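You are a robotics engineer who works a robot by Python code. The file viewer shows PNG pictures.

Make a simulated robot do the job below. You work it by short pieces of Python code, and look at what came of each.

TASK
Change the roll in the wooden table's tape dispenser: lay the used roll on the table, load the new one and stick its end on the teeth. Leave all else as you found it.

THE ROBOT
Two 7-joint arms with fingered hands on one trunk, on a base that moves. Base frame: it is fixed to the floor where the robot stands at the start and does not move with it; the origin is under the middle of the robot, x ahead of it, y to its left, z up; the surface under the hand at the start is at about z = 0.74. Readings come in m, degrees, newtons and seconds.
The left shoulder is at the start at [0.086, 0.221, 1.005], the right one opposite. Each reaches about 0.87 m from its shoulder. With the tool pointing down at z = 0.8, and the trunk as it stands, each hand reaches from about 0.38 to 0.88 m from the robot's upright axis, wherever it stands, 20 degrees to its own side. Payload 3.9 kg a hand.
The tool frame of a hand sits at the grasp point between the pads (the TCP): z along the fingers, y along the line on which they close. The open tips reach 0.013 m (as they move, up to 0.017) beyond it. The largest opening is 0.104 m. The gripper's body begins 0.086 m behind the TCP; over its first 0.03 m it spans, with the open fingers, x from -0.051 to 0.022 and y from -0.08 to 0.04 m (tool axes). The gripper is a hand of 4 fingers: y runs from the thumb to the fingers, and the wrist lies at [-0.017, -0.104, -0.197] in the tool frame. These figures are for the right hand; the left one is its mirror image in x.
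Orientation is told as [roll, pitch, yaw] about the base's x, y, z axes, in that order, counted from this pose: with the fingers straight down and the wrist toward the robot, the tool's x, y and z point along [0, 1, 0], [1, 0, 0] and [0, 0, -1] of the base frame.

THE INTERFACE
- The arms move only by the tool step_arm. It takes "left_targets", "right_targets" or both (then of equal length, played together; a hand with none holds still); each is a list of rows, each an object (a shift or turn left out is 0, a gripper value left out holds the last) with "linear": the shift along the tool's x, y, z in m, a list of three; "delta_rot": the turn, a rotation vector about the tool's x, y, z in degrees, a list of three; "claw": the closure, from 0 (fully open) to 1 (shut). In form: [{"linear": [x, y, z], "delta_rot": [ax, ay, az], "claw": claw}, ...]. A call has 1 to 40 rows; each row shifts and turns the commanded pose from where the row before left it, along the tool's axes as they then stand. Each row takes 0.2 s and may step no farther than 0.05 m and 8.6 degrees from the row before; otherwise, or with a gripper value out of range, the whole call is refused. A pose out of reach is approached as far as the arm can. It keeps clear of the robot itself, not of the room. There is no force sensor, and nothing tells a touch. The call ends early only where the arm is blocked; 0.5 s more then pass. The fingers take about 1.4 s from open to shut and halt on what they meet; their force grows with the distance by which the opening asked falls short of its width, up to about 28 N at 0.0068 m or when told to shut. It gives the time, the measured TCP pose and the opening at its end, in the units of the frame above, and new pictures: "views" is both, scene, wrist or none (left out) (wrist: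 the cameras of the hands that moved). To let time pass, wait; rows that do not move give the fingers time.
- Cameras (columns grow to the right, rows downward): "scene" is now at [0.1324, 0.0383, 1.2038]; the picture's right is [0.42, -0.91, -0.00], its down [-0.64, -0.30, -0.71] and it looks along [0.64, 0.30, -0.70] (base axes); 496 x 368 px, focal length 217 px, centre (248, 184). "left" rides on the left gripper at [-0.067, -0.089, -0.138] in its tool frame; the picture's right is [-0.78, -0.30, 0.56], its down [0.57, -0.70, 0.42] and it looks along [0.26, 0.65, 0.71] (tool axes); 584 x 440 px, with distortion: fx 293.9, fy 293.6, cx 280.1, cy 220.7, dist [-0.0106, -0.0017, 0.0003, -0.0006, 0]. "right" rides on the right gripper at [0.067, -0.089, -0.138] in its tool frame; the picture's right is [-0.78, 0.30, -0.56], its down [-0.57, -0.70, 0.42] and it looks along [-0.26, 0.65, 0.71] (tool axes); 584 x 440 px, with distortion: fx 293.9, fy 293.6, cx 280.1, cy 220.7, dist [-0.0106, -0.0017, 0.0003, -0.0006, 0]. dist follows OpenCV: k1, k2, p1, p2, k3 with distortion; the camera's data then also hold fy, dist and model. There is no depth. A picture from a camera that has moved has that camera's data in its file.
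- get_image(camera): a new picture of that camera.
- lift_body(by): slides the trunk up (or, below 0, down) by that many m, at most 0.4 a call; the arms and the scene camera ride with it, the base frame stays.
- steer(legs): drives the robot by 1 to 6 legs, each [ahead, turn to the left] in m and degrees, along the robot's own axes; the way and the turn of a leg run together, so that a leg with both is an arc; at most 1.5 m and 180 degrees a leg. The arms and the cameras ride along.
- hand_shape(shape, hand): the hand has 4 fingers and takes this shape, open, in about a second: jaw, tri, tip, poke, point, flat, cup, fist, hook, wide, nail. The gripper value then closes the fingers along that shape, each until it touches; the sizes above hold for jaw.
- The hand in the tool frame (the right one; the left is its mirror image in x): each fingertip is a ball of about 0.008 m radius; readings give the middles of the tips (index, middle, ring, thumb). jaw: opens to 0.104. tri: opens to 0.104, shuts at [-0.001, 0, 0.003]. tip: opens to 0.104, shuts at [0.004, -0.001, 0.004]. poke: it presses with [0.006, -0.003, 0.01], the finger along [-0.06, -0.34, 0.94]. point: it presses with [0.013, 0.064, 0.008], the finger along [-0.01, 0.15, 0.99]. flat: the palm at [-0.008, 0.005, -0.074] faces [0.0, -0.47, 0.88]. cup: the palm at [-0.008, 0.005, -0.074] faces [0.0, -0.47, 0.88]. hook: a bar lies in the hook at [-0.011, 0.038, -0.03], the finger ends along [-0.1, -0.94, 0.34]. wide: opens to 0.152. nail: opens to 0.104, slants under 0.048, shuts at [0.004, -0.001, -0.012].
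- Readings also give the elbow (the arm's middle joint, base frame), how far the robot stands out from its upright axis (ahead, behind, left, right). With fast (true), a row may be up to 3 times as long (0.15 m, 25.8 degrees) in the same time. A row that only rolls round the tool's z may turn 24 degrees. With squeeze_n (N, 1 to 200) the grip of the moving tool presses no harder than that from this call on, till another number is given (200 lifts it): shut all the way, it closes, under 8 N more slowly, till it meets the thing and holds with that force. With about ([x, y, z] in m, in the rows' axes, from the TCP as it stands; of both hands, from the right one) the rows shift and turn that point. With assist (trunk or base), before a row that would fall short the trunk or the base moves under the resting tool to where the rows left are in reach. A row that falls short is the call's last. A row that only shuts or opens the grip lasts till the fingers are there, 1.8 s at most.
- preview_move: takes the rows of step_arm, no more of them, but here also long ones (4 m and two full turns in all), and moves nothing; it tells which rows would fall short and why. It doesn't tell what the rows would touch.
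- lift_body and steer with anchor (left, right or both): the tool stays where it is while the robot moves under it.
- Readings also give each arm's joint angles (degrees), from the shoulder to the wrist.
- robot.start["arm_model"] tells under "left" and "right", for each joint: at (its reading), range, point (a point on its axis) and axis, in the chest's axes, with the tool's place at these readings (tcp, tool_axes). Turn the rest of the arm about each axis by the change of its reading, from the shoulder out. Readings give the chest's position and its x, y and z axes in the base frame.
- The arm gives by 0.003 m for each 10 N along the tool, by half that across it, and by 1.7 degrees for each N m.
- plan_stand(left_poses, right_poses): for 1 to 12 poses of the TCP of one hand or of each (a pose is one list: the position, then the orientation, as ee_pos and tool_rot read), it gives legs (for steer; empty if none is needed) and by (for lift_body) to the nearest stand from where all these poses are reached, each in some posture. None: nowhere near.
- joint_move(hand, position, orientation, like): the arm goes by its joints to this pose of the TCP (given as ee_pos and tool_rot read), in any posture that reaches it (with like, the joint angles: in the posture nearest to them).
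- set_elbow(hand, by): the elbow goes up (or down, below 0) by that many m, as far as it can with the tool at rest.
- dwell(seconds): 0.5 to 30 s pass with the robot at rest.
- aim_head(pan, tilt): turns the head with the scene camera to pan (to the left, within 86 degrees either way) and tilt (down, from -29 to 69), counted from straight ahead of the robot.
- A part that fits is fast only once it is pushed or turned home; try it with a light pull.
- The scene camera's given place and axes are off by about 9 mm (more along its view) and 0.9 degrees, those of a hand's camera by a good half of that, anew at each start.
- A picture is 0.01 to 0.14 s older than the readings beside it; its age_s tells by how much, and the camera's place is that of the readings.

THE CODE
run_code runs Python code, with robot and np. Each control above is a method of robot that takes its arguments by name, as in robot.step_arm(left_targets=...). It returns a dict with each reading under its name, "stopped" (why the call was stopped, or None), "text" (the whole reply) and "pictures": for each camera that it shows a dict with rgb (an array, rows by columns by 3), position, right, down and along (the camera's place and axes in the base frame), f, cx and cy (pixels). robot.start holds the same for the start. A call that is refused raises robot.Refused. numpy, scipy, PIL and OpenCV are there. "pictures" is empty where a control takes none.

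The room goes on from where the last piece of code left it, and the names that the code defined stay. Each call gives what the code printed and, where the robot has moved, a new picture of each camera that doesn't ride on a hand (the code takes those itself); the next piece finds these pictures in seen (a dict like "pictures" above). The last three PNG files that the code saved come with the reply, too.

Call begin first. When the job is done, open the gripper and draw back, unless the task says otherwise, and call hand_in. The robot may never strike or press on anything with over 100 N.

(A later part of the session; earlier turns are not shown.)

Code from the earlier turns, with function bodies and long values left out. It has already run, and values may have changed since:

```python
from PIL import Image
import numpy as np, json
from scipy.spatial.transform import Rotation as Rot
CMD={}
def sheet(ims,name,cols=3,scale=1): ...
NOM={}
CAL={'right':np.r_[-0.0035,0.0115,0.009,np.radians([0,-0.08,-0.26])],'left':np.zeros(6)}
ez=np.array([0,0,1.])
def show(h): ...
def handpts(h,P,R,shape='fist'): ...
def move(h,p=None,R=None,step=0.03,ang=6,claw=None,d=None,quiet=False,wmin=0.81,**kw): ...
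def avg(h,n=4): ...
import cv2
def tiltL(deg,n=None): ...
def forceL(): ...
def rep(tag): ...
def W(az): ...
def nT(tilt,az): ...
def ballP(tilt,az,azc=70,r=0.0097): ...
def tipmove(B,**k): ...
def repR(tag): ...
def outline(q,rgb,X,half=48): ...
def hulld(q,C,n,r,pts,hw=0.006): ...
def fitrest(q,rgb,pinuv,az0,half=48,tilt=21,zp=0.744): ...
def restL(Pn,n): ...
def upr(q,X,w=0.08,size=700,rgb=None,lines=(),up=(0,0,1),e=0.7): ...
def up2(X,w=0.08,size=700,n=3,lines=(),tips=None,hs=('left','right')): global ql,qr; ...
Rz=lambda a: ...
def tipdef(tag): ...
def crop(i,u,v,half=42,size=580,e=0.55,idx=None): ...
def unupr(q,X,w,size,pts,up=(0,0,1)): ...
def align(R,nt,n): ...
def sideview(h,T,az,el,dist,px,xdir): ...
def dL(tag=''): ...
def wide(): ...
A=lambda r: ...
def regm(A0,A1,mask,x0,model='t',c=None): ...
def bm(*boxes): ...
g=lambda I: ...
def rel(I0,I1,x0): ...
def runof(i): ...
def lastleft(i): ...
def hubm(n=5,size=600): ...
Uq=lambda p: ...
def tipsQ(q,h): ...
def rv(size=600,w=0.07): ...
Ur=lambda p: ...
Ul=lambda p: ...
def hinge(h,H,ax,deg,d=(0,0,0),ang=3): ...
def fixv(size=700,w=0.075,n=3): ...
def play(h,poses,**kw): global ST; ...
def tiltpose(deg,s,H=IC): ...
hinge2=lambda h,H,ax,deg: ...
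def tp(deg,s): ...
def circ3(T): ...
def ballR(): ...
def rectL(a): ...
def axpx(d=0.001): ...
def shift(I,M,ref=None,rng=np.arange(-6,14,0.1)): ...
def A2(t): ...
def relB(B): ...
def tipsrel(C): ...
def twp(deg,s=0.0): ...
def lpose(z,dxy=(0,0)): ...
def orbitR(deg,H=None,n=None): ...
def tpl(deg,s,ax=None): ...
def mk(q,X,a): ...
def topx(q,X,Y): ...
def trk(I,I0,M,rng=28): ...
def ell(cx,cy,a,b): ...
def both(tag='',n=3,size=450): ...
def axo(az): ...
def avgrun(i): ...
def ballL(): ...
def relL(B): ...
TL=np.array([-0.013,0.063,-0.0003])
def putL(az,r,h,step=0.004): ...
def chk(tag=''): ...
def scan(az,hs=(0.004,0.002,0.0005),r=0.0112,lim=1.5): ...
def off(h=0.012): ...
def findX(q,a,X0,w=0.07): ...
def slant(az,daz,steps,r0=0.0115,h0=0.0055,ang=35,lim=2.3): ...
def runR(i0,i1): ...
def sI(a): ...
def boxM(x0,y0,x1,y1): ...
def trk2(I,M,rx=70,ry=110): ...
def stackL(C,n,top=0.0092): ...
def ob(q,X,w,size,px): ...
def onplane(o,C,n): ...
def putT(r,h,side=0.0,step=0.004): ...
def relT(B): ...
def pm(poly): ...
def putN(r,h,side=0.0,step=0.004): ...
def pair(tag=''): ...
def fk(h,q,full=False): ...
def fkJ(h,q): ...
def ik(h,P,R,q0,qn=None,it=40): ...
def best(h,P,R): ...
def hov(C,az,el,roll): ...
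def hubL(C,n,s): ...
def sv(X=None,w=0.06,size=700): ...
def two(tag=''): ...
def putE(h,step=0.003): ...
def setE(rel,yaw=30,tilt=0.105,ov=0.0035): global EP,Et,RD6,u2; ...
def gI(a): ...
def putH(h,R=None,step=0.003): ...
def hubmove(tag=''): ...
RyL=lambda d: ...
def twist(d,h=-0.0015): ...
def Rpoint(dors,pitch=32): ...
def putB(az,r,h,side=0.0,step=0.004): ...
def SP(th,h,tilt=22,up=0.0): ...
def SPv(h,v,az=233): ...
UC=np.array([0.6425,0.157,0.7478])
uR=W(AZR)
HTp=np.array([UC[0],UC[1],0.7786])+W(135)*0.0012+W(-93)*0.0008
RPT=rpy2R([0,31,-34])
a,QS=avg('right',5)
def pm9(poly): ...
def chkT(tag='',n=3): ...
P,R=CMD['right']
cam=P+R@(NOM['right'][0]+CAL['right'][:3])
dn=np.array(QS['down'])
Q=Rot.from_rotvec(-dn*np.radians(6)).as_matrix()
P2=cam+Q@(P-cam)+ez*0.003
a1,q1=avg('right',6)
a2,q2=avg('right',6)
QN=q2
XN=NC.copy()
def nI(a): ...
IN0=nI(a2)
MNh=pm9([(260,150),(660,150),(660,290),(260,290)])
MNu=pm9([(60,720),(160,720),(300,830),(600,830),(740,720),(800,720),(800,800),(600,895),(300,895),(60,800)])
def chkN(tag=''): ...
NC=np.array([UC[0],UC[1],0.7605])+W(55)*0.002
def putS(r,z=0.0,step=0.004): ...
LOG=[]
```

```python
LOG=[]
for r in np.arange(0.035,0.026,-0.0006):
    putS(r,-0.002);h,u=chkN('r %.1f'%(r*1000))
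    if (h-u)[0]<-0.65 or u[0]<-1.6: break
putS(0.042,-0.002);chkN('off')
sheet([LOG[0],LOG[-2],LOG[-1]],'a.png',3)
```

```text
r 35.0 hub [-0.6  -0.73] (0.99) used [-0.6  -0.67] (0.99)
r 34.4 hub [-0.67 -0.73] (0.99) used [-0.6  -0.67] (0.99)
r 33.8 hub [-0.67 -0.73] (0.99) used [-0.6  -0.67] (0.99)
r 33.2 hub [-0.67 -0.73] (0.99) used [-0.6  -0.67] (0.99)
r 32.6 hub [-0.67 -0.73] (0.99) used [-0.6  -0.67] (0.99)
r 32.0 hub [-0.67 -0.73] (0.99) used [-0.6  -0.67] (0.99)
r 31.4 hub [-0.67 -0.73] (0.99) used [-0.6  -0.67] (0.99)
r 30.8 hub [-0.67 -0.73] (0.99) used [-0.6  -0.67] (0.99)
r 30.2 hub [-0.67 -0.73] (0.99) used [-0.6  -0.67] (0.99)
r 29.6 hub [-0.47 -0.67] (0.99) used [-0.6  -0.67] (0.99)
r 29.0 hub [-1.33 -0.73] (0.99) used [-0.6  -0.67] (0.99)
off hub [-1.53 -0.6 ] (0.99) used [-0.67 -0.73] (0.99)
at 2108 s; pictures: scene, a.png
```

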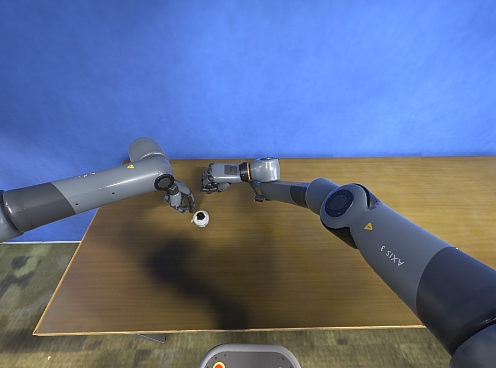

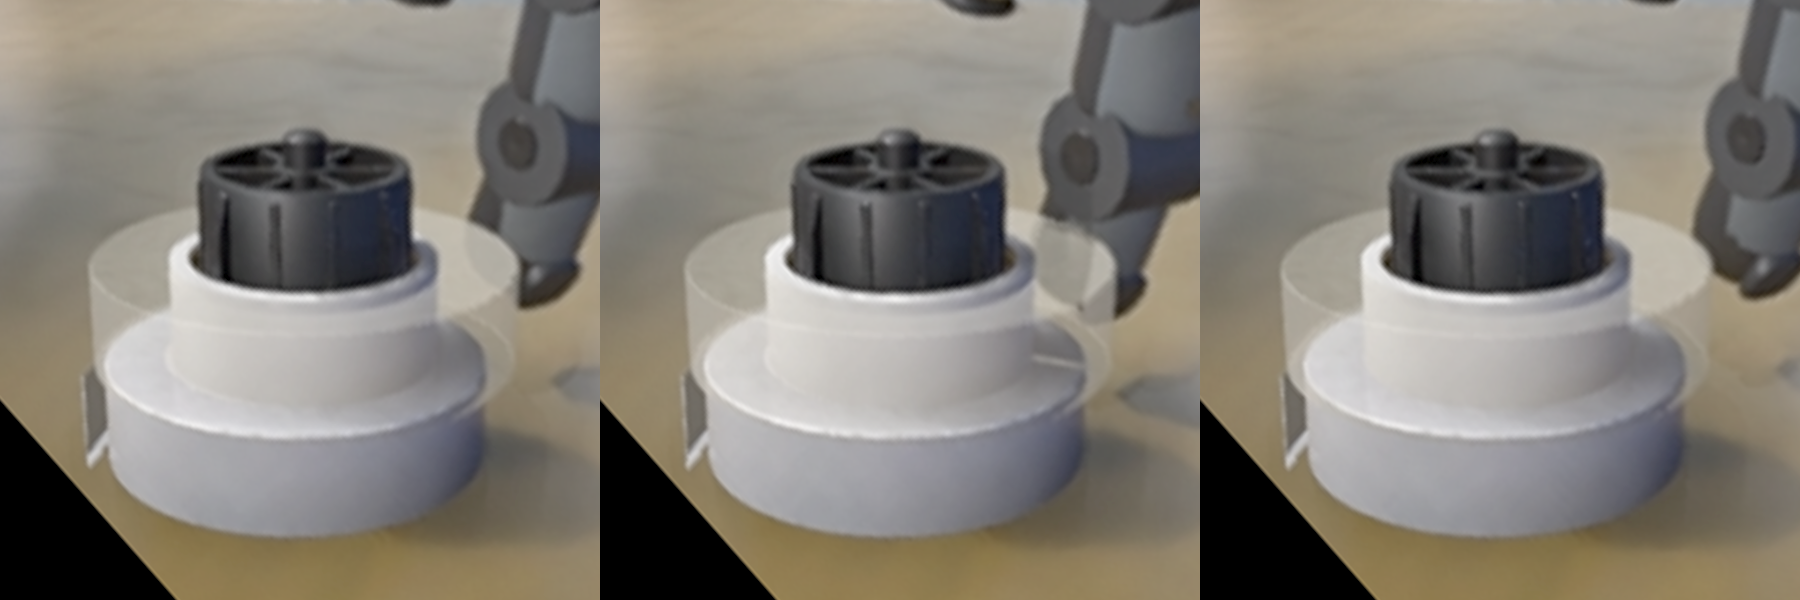

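```python
putS(0.042,0.045,0.015)
HTp=HTp+W(55)*0.0005+W(325)*0.0005
putN(0.008,0.012,step=0.015);putN(0.008,-0.002,step=0.005)
EB0=np.mean([ballL() for _ in range(6)],0)-(CMD['left'][0]+CMD['left'][1]@TL);print('EB0',EB0)
a,QS=avg('right',5);XS=NC+ez*0.008;IS0=sI(a)
Image.fromarray(upr(QS,XS,0.06,900,a,e=0.55)).save('a.png')
```

```text
EB0 [ 0.0005 -0.0007  0.    ]
at 2111 s; pictures: scene, a.png
```

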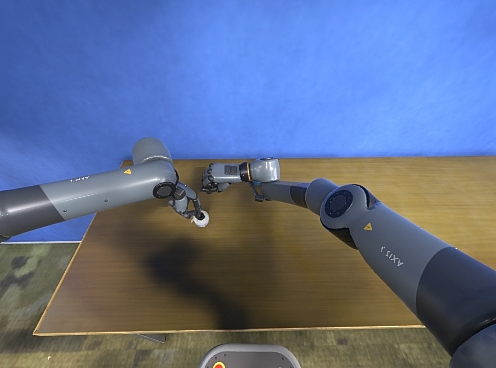

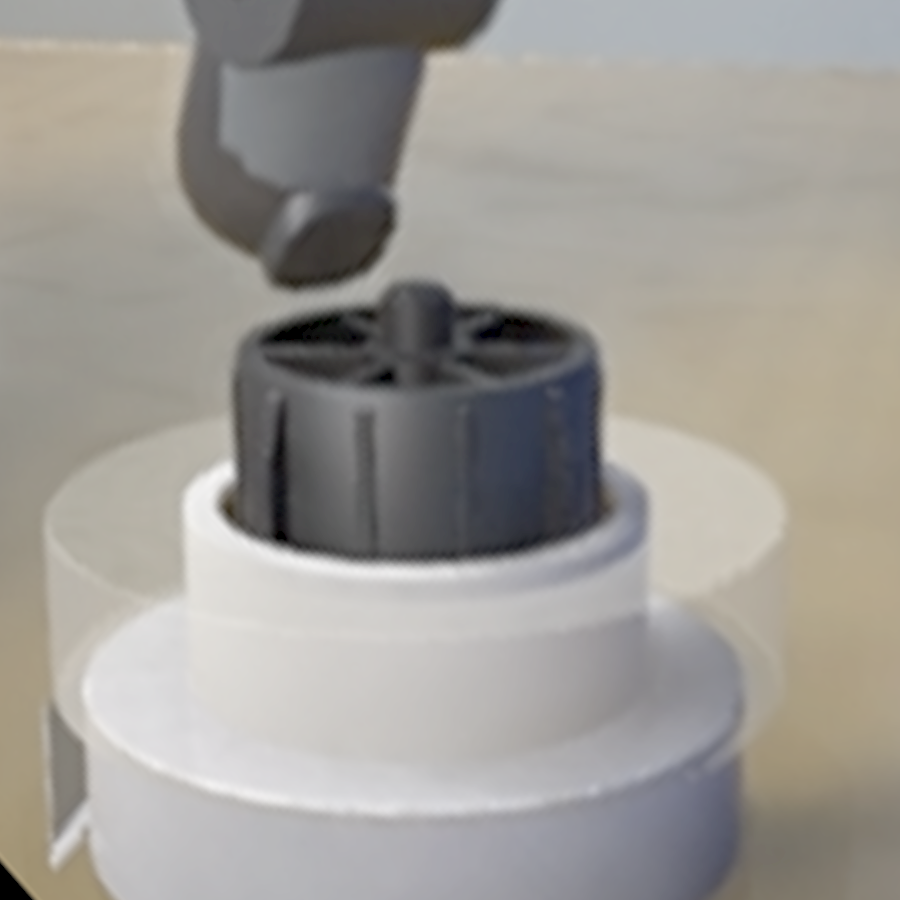

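```python
MSh=pm9([(400,265),(480,265),(600,310),(625,370),(560,400),(400,400)])
MSr=pm9([(20,470),(120,420),(200,450),(205,560),(110,640),(20,640)])|pm9([(630,430),(810,450),(810,640),(630,640)])
LOG=[]
for h in(-0.005,-0.007,-0.0085,-0.010,-0.011,-0.012,-0.013,-0.014):
    putN(0.0085,h);s,F,r=chkT('h %.1f'%(h*1000))
    if F>12 or abs(r[0])>1.5 or s>4.5: break
sheet(LOG[-6:],'a.png',3,0.85)
```

```text
h -5.0 cmd [12.2 -0.   3.6] ball [10.9  0.3  4.3] F~2 | hub rel roll [0. 0.] (0.99) roll [ 0.   -0.07] (1.00)
h -7.0 cmd [12.2 -0.   1.6] ball [11.4  0.2  3.5] F~4 | hub rel roll [-0.07  0.27] (0.99) roll [0.13 0.  ] (0.95)
h -8.5 cmd [12.2 -0.   0.1] ball [11.1  0.3  1.9] F~4 | hub rel roll [-0.33  0.47] (0.98) roll [0.53 0.2 ] (0.99)
h -10.0 cmd [12.2 -0.  -1.4] ball [9.3 0.5 2.9] F~10 | hub rel roll [-0.53  0.53] (0.97) roll [0.87 0.27] (0.99)
h -11.0 cmd [12.2 -0.  -2.4] ball [ 9.5 -0.4  3.4] F~14 | hub rel roll [-0.53  0.53] (0.98) roll [1.   0.53] (0.99)
at 2114 s; pictures: scene, a.png
```

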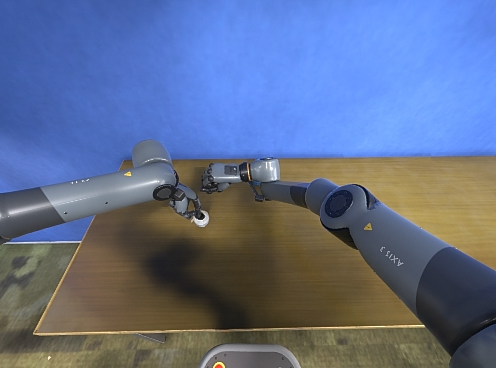

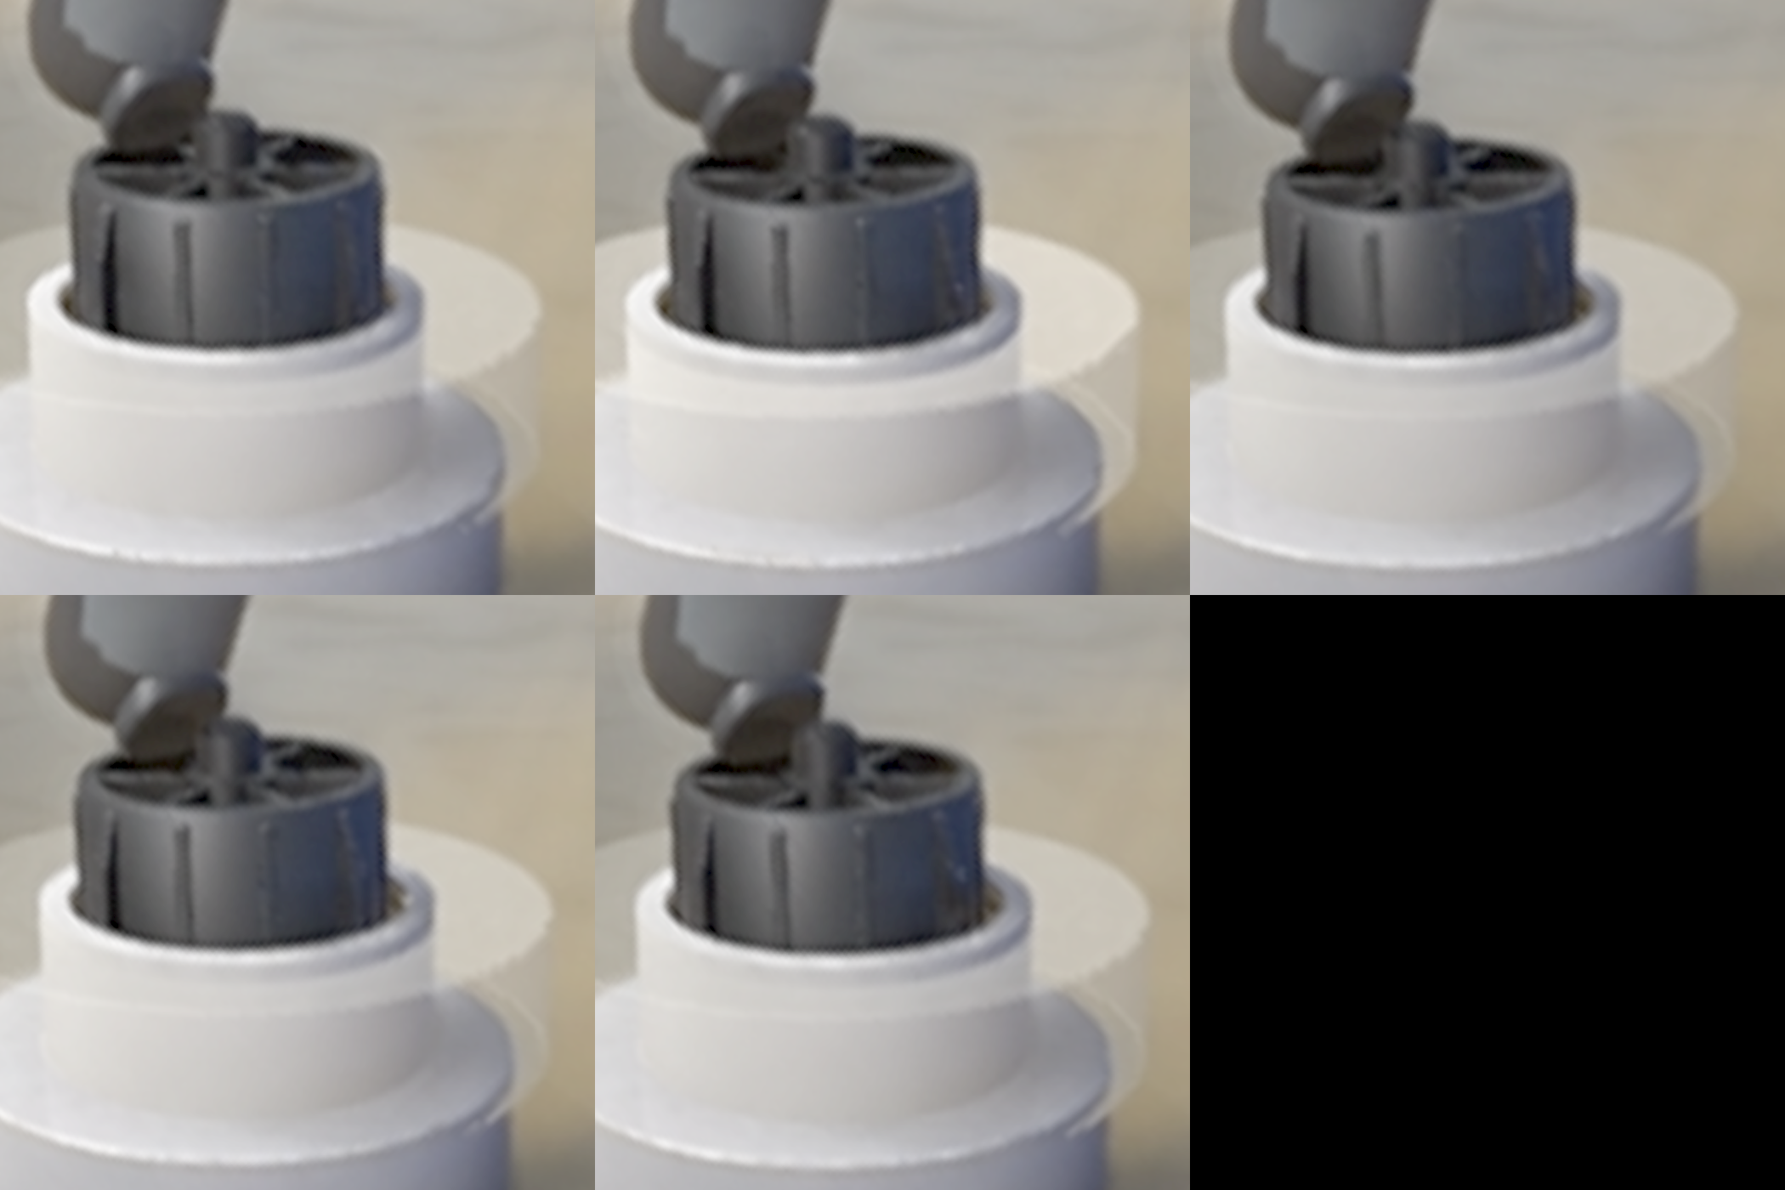

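```python
putN(0.0085,0.002,step=0.004)
HTp=HTp+W(325)*0.001
putN(-0.0052,0.002,step=0.005)
aB,qB=avg('right',4)
orbitR(-50,H=NC)
aA,qA=avg('right',4);XS=NC+ez*0.012
sheet([upr(qA,XS,0.06,900,aA,e=0.6),upr(qB,XS,0.06,900,aB,e=0.6)],'a.png',2)
```

```text
right pos [0.706  0.0798 0.7907] rpy [-16.9 -42.   55.5] gap 0.0 err mm [ 0.8 -1.1  0.3] deg 0.3 q [5.1, 6.1, -37.3, 96.9, 16.3, -16.7, -21.1] elbow [0.2477, -0.2325, 0.8658] chest z 1.1488
at 2118 s; pictures: scene, a.png
```

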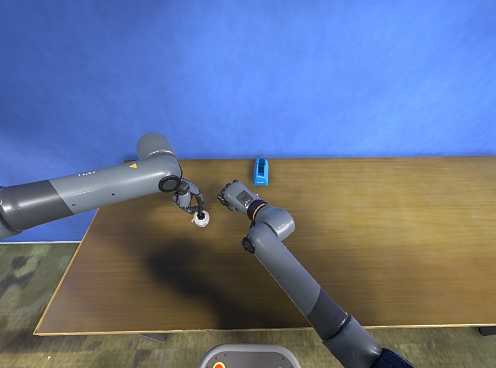

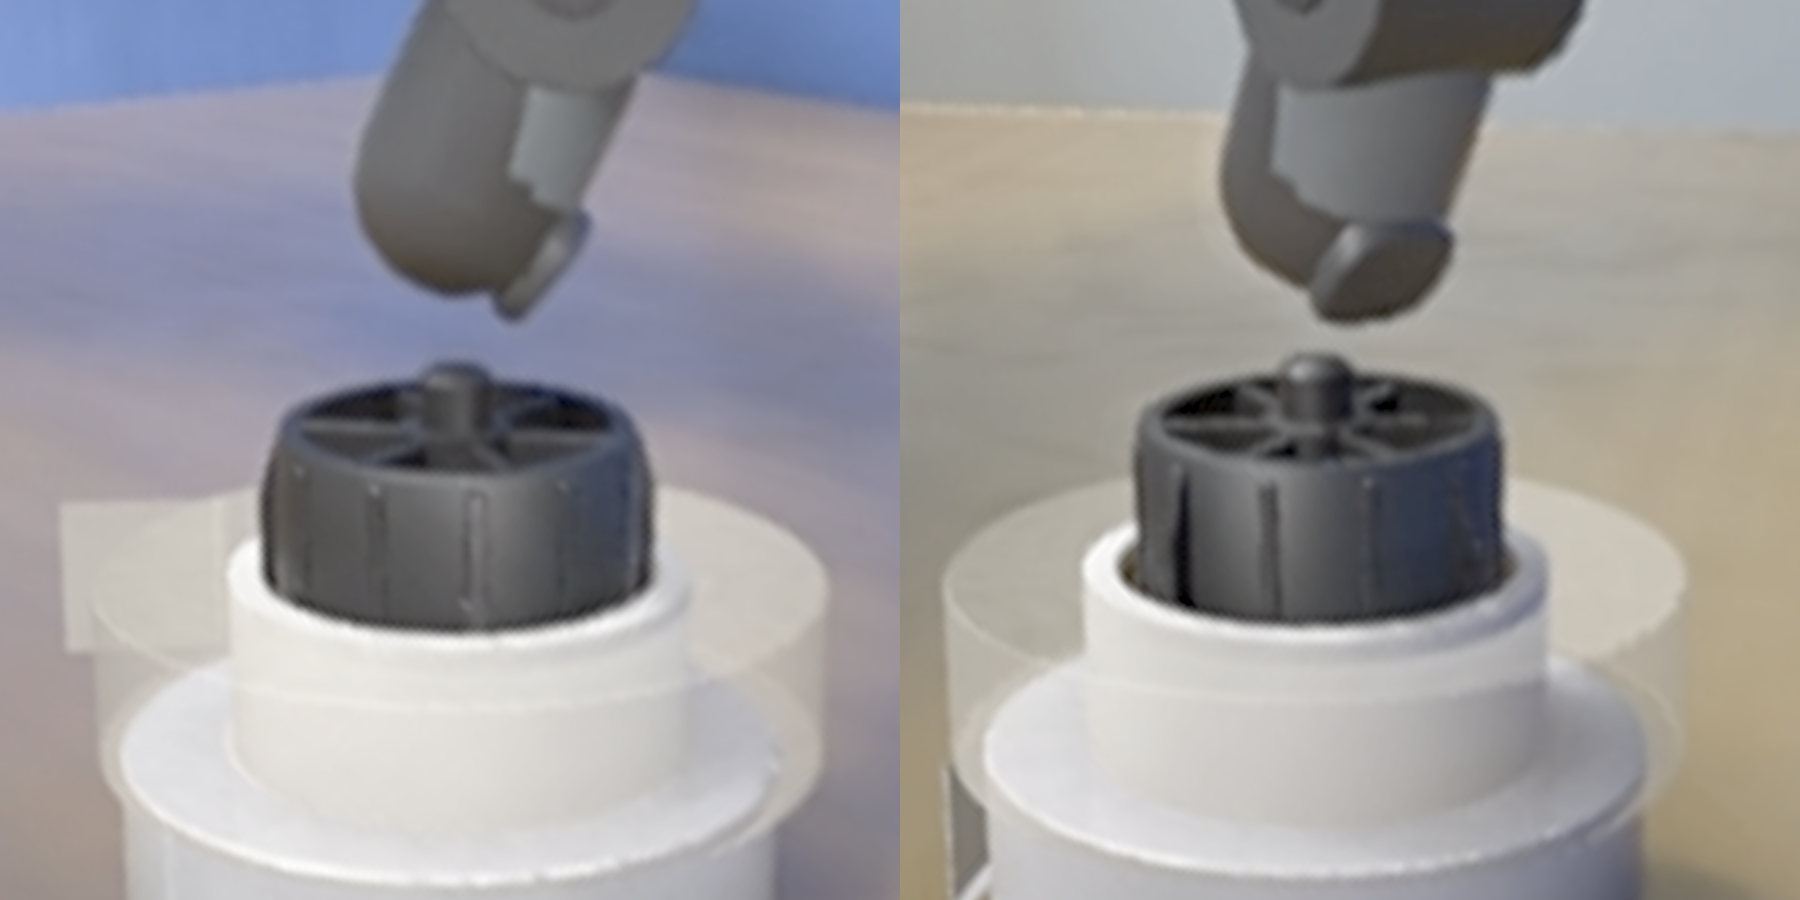

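```python
QS=qA;IS0=sI(aA)
MSh=pm9([(270,440),(300,385),(400,372),(400,440),(560,440),(560,380),(640,410),(660,470),(560,500),(300,490)])
MSr=pm9([(40,480),(220,480),(240,600),(220,680),(40,680)])|pm9([(680,480),(850,500),(850,680),(680,680)])
LOG=[]
for h in(-0.002,-0.004,-0.0055,-0.007,-0.0085,-0.0095,-0.0105,-0.0115):
    putN(-0.0046,h);s,F,r=chkT('h %.1f'%(h*1000))
    if F>12 or abs(r[0])>1.5 or s>4.1: break
sheet(LOG[-6:],'a.png',3,0.85)
```

```text
h -2.0 cmd [-0.9  0.   6.6] ball [-2.1  0.   6.4] F~-1 | hub rel roll [ 0.13 -0.07] (0.98) roll [ 0.6  -0.07] (0.99)
h -4.0 cmd [-0.9  0.   4.6] ball [-2.5 -0.4  5.4] F~2 | hub rel roll [0.07 0.2 ] (0.97) roll [0.67 0.2 ] (0.99)
h -5.5 cmd [-0.9  0.   3.1] ball [-3.8  0.3  6. ] F~7 | hub rel roll [-0.27  0.27] (0.97) roll [0.8  0.13] (0.99)
h -7.0 cmd [-0.9  0.   1.6] ball [-3.4 -0.3  5.1] F~8 | hub rel roll [-0.2   0.33] (0.97) roll [0.8  0.07] (0.99)
h -8.5 cmd [-0.9  0.   0.1] ball [-5.2  0.5  5.7] F~13 | hub rel roll [-0.33  0.27] (0.97) roll [1.07 0.4 ] (0.99)
at 2122 s; pictures: scene, a.png
```

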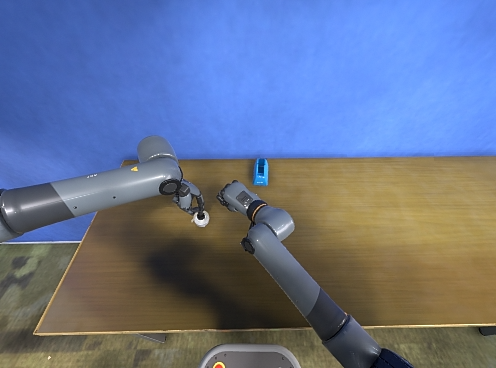

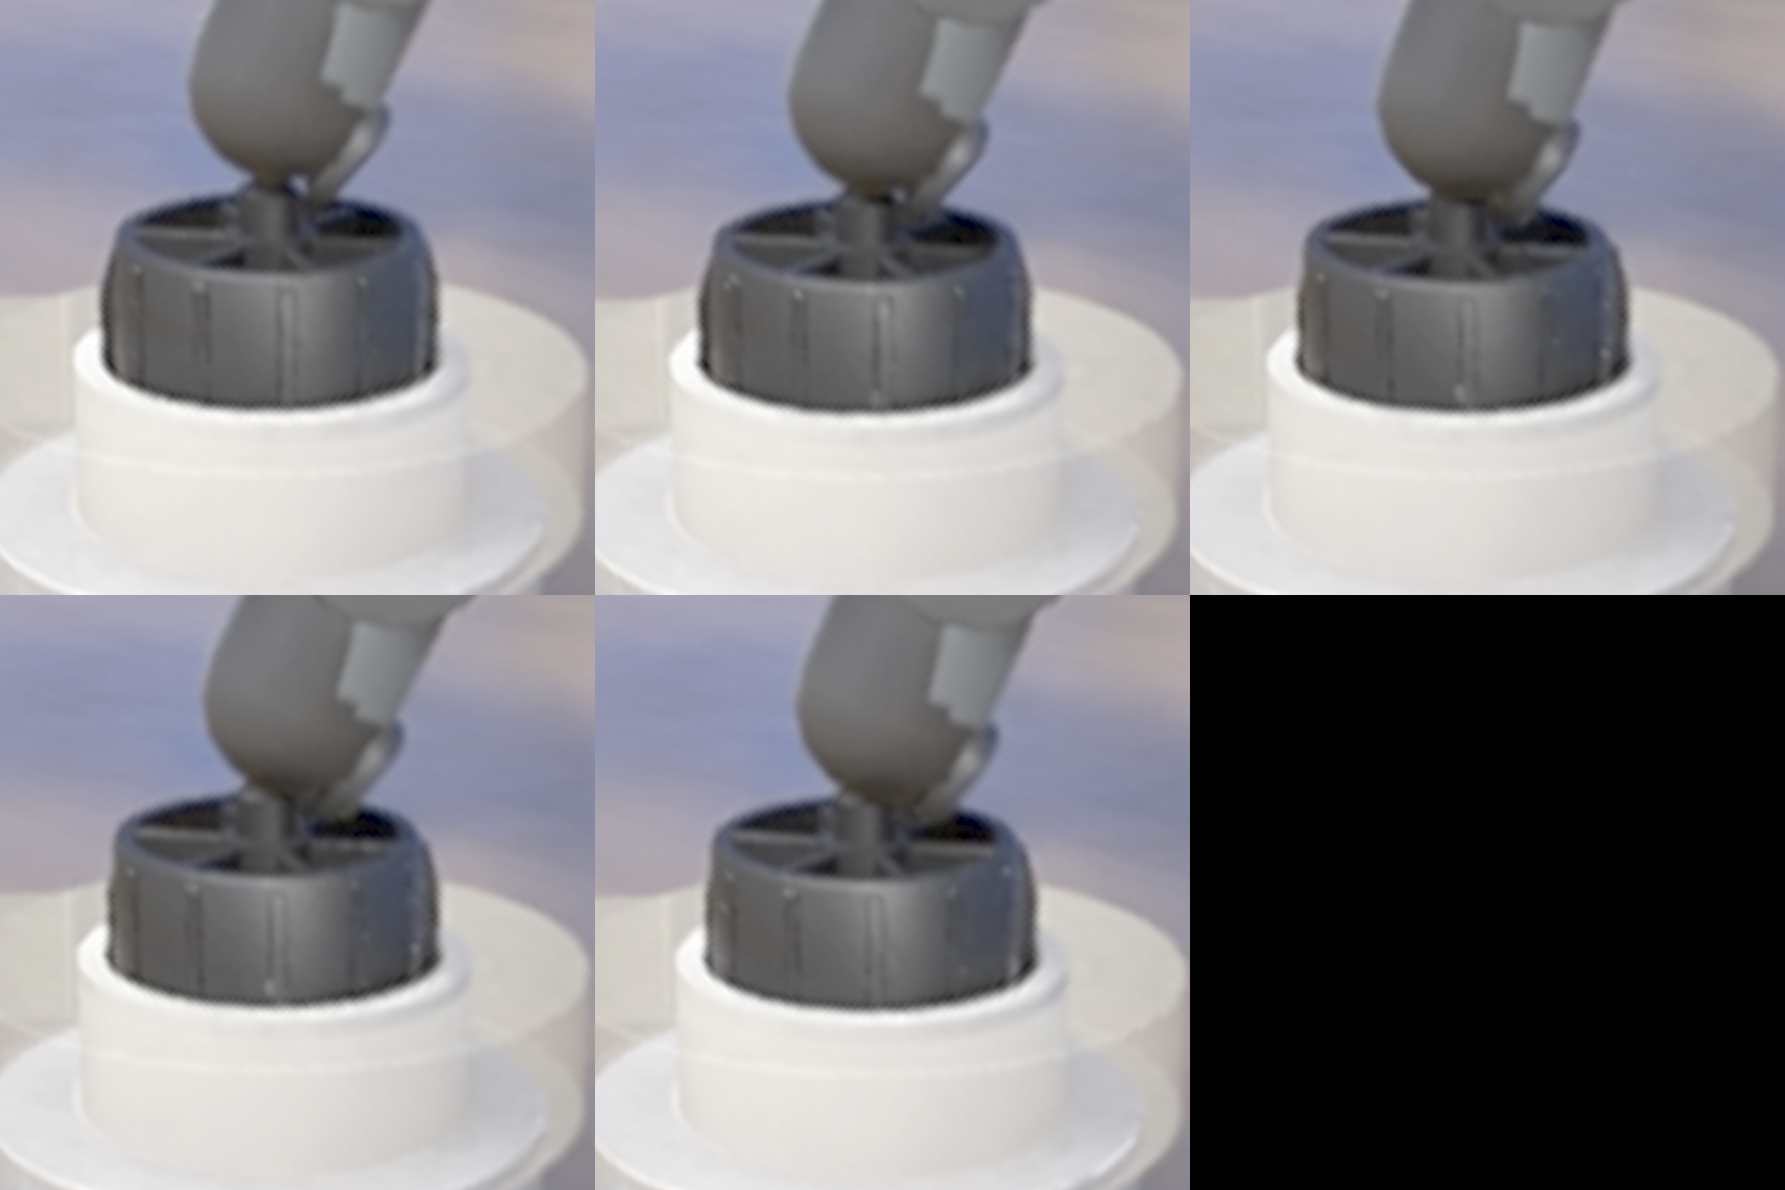

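```python
putN(-0.0046,0.0,step=0.004)
LOG=[]
putN(-0.0132,0.0,step=0.004)
for h in(-0.0055,-0.0075,-0.009,-0.0105,-0.012,-0.013,-0.014):
    putN(-0.0130,h);s,F,r=chkT('h %.1f'%(h*1000))
    if F>10 or abs(r[0]-0.8)>1.5 or s>4.1: break
sheet(LOG[-6:],'a.png',3,0.85)
```

```text
h -5.5 cmd [-9.3 -0.   3.1] ball [-9.7 -0.4  3.3] F~0 | hub rel roll [-0.07  0.27] (0.94) roll [-2.13 -0.13] (0.99)
at 2124 s; pictures: scene, a.png
```

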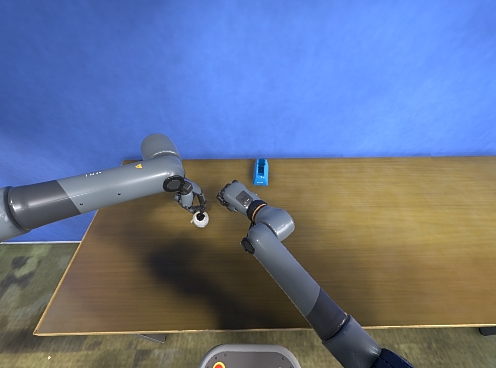

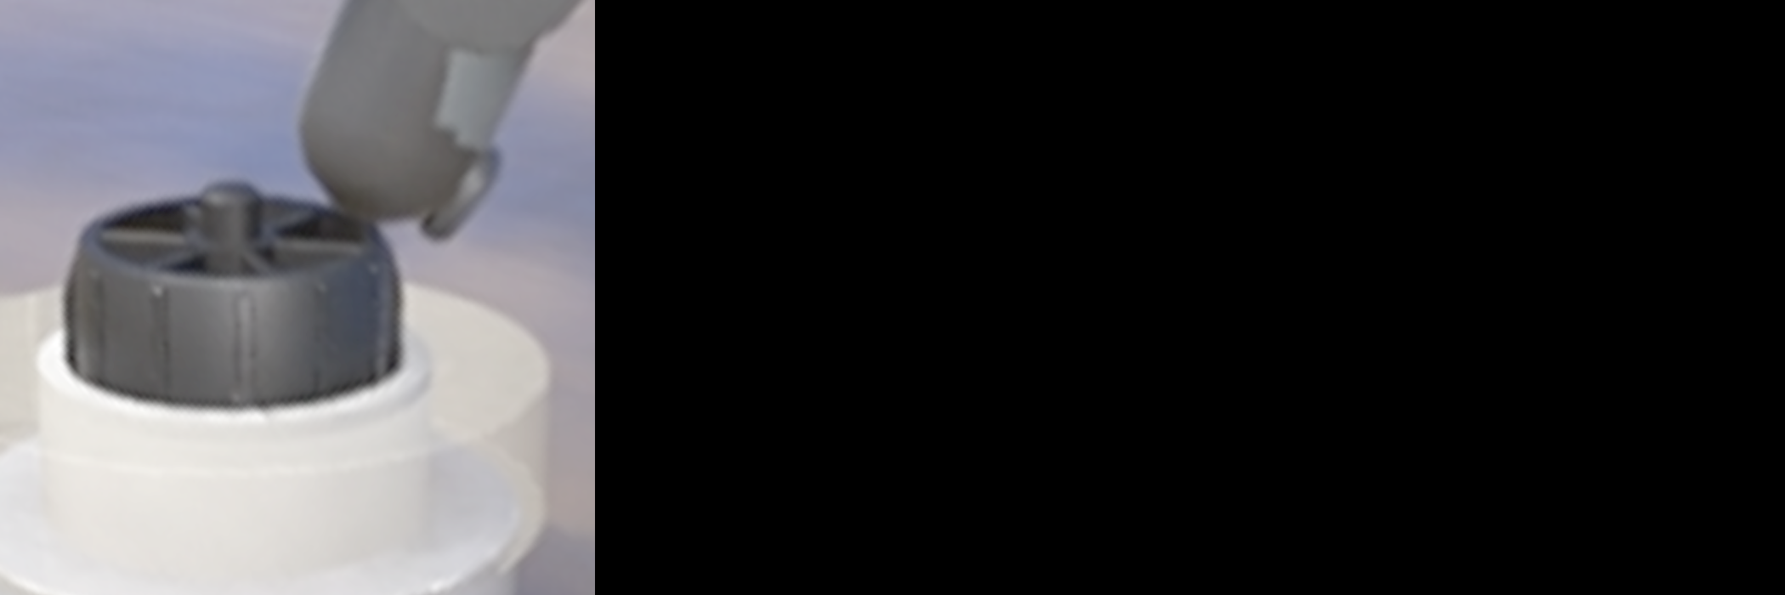

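```python
putN(-0.013,0.002,step=0.004)
HTp=HTp+uR*0.0028
LOG=[]
putN(-0.0040,0.002,step=0.004)
for h in(-0.002,-0.004,-0.0055,-0.007,-0.0085,-0.0095,-0.0105,-0.0115):
    putN(-0.0040+max(0,-h-0.004)*0.15,h);s,F,r=chkT('h %.1f'%(h*1000))
    if F>9 or abs(r[0]+2.1)>1.5 or s>4.1: break
sheet(LOG[-6:],'a.png',3,0.85)
```

```text
h -2.0 cmd [-0.3  0.   6.6] ball [-1.1  0.2  6.5] F~-0 | hub rel roll [-0.07  0.27] (0.98) roll [-2.13 -0.13] (0.99)
h -4.0 cmd [-0.3  0.   4.6] ball [-1.5  0.3  5.1] F~1 | hub rel roll [-0.27  0.53] (0.97) roll [-2.  0.] (0.99)
h -5.5 cmd [-0.1  0.   3.1] ball [-3.5  0.9  5.3] F~5 | hub rel roll [-0.47  0.53] (0.97) roll [-1.8   0.07] (0.99)
h -7.0 cmd [ 0.2 -0.   1.6] ball [-2.7 -0.   5. ] F~8 | hub rel roll [-0.47  0.53] (0.97) roll [-1.73  0.13] (0.99)
h -8.5 cmd [ 0.4 -0.   0.1] ball [-2.9 -0.3  4.9] F~11 | hub rel roll [-0.47  0.53] (0.96) roll [-1.47  0.2 ] (0.99)
at 2129 s; pictures: scene, a.png
```

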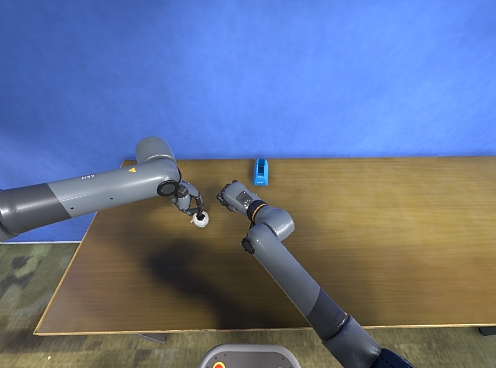

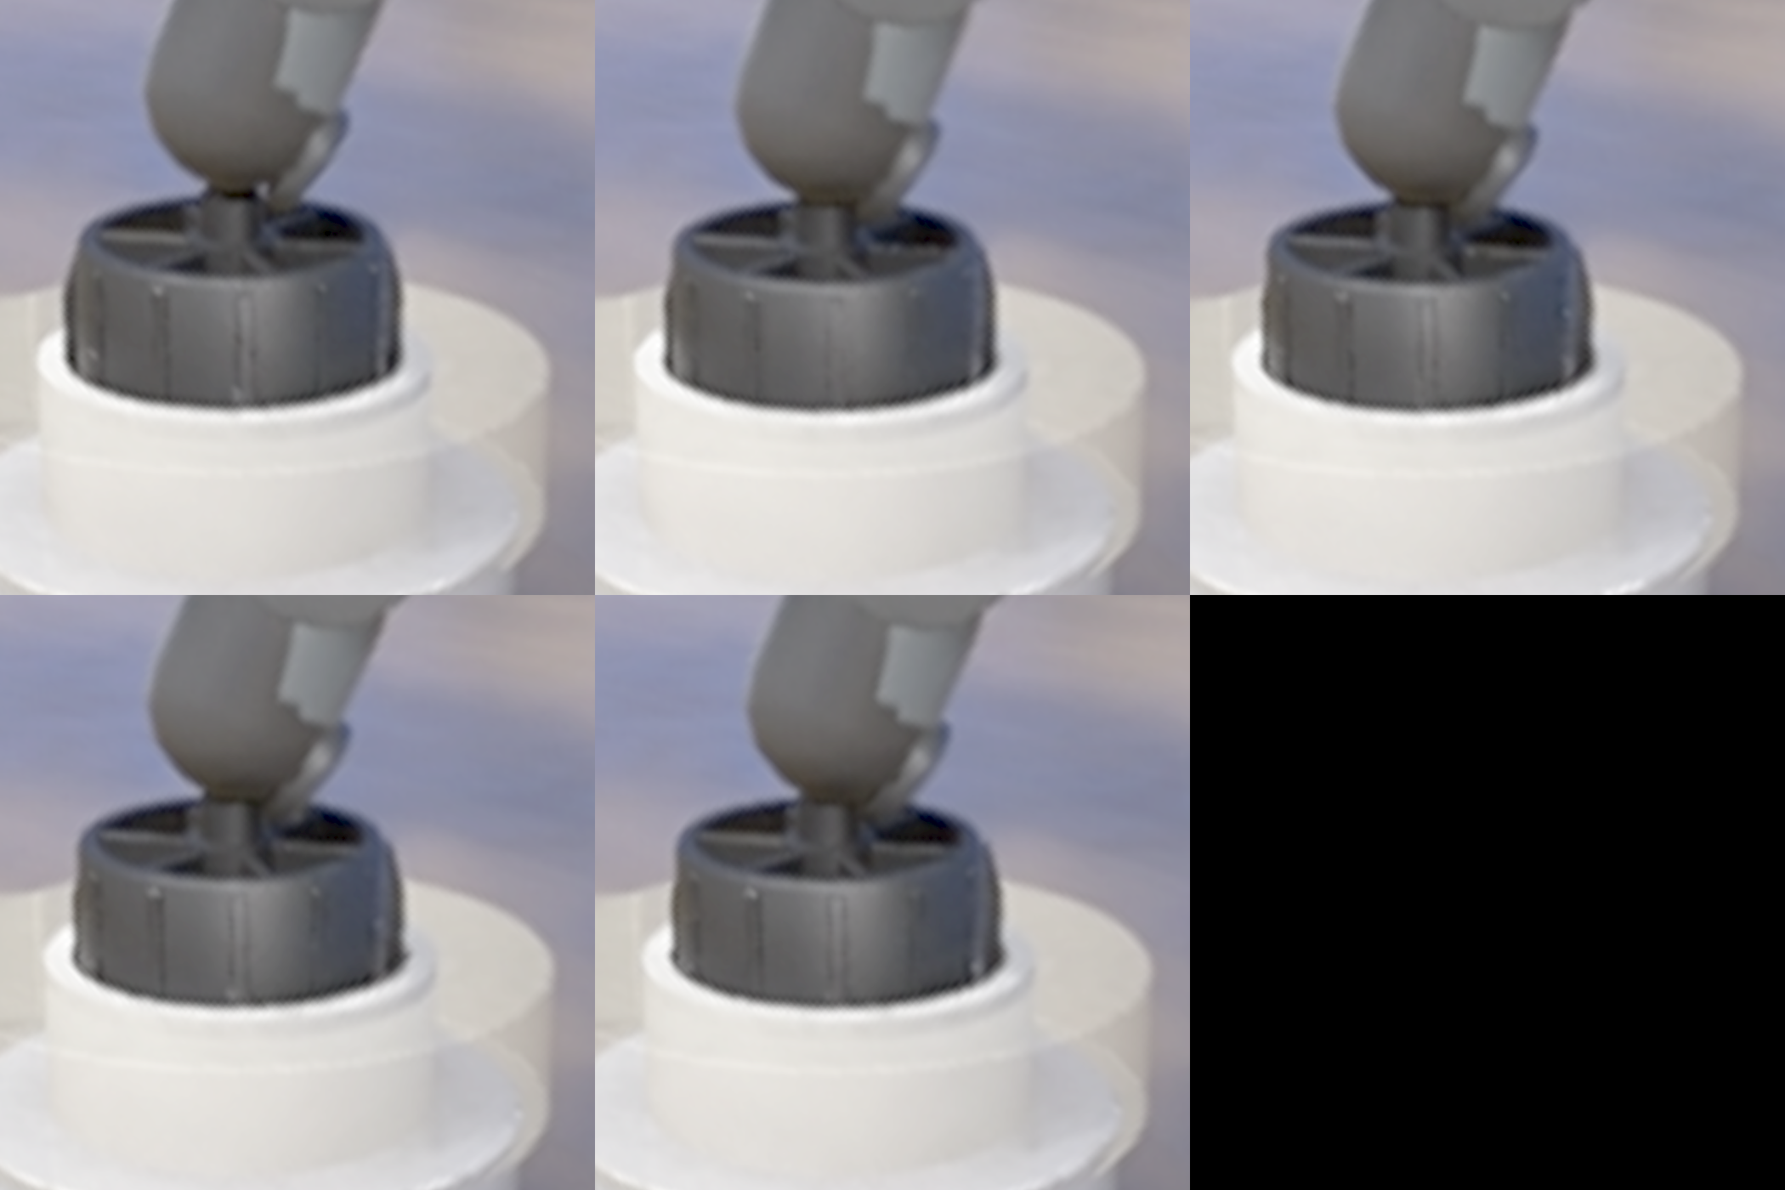

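```python
putN(-0.0046,-0.005,step=0.002);putN(-0.0046,0.002,step=0.003)
LOG=[];s0,F,r0=chkT('off')
HTp=HTp-uR*(r0[0]+2.13)/1000
putN(-0.0118,0.002,step=0.004);putN(-0.0118,-0.005,step=0.004);chkT('hover')
sheet(LOG,'a.png',2)
```

```text
off cmd [-0.9  0.  10.6] ball [-1.5 -0.6 11.2] F~1 | hub rel roll [ 0. -3.] (0.15) roll [-4.67  7.27] (0.46)
hover cmd [-8.1 -0.   3.6] ball [-8.1  0.3  3.9] F~1 | hub rel roll [  7.   -13.07] (0.20) roll [-4.67  7.13] (0.45)
at 2133 s; pictures: scene, a.png
```

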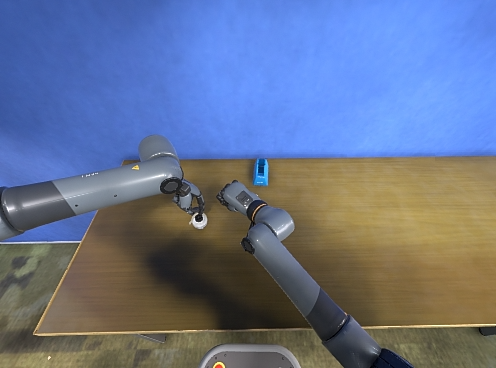

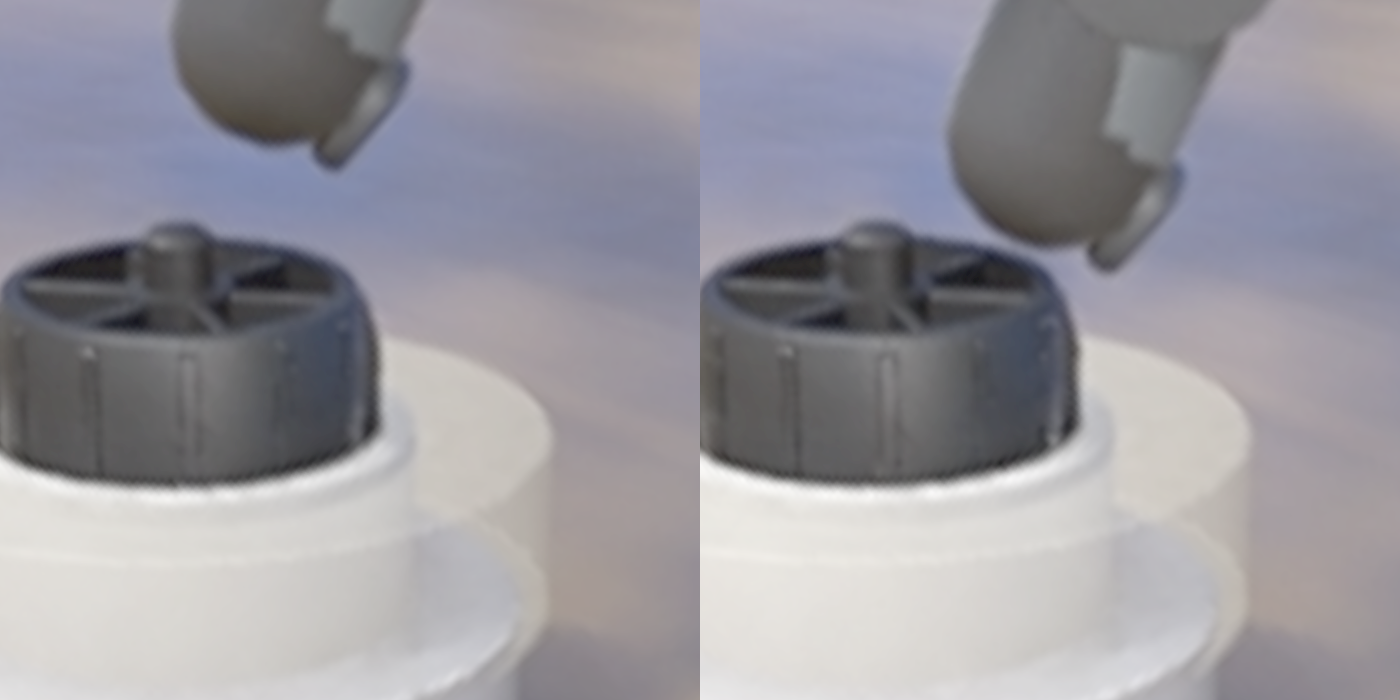

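```python
HTp=HTp+uR*0.0037;XS=XS+uR*0.0083
putN(-0.0132,-0.004,step=0.003)
aA,_=avg('right',4);IS0=sI(aA)
MSh=pm9([(270,440),(300,385),(400,360),(500,360),(520,440),(560,470),(560,500),(300,490)])
MSr=pm9([(680,480),(850,500),(850,680),(680,680)])
LOG=[]
for h in(-0.006,-0.008,-0.0095,-0.011,-0.012,-0.013,-0.014,-0.015):
    putN(-0.0132+max(0,-h-0.008)*0.12,h);s,F,r=chkT('h %.1f'%(h*1000))
    if F>10 or abs(r[0])>1.5 or s>3.6: break
sheet(LOG[-6:],'a.png',3,0.85)
```

```text
h -6.0 cmd [-9.5 -0.   2.6] ball [-11.1  -0.8   2.9] F~1 | hub rel roll [0. 0.] (1.00) roll [0. 0.] (1.00)
h -8.0 cmd [-9.5 -0.   0.6] ball [-10.4  -0.6   1. ] F~1 | hub rel roll [-0.2  0. ] (0.99) roll [0.07 0.07] (1.00)
h -9.5 cmd [-9.3 -0.  -0.9] ball [-10.7  -0.5   0.8] F~4 | hub rel roll [-0.53  0.07] (0.98) roll [0.33 0.2 ] (1.00)
h -11.0 cmd [-9.1  0.  -2.4] ball [-10.4   0.    1.7] F~10 | hub rel roll [-0.6   0.07] (0.99) roll [0.53 0.13] (1.00)
h -12.0 cmd [-9.   0.  -3.4] ball [-10.3  -0.    1.7] F~12 | hub rel roll [-0.6   0.07] (0.99) roll [0.67 0.2 ] (1.00)
at 2136 s; pictures: scene, a.png
```

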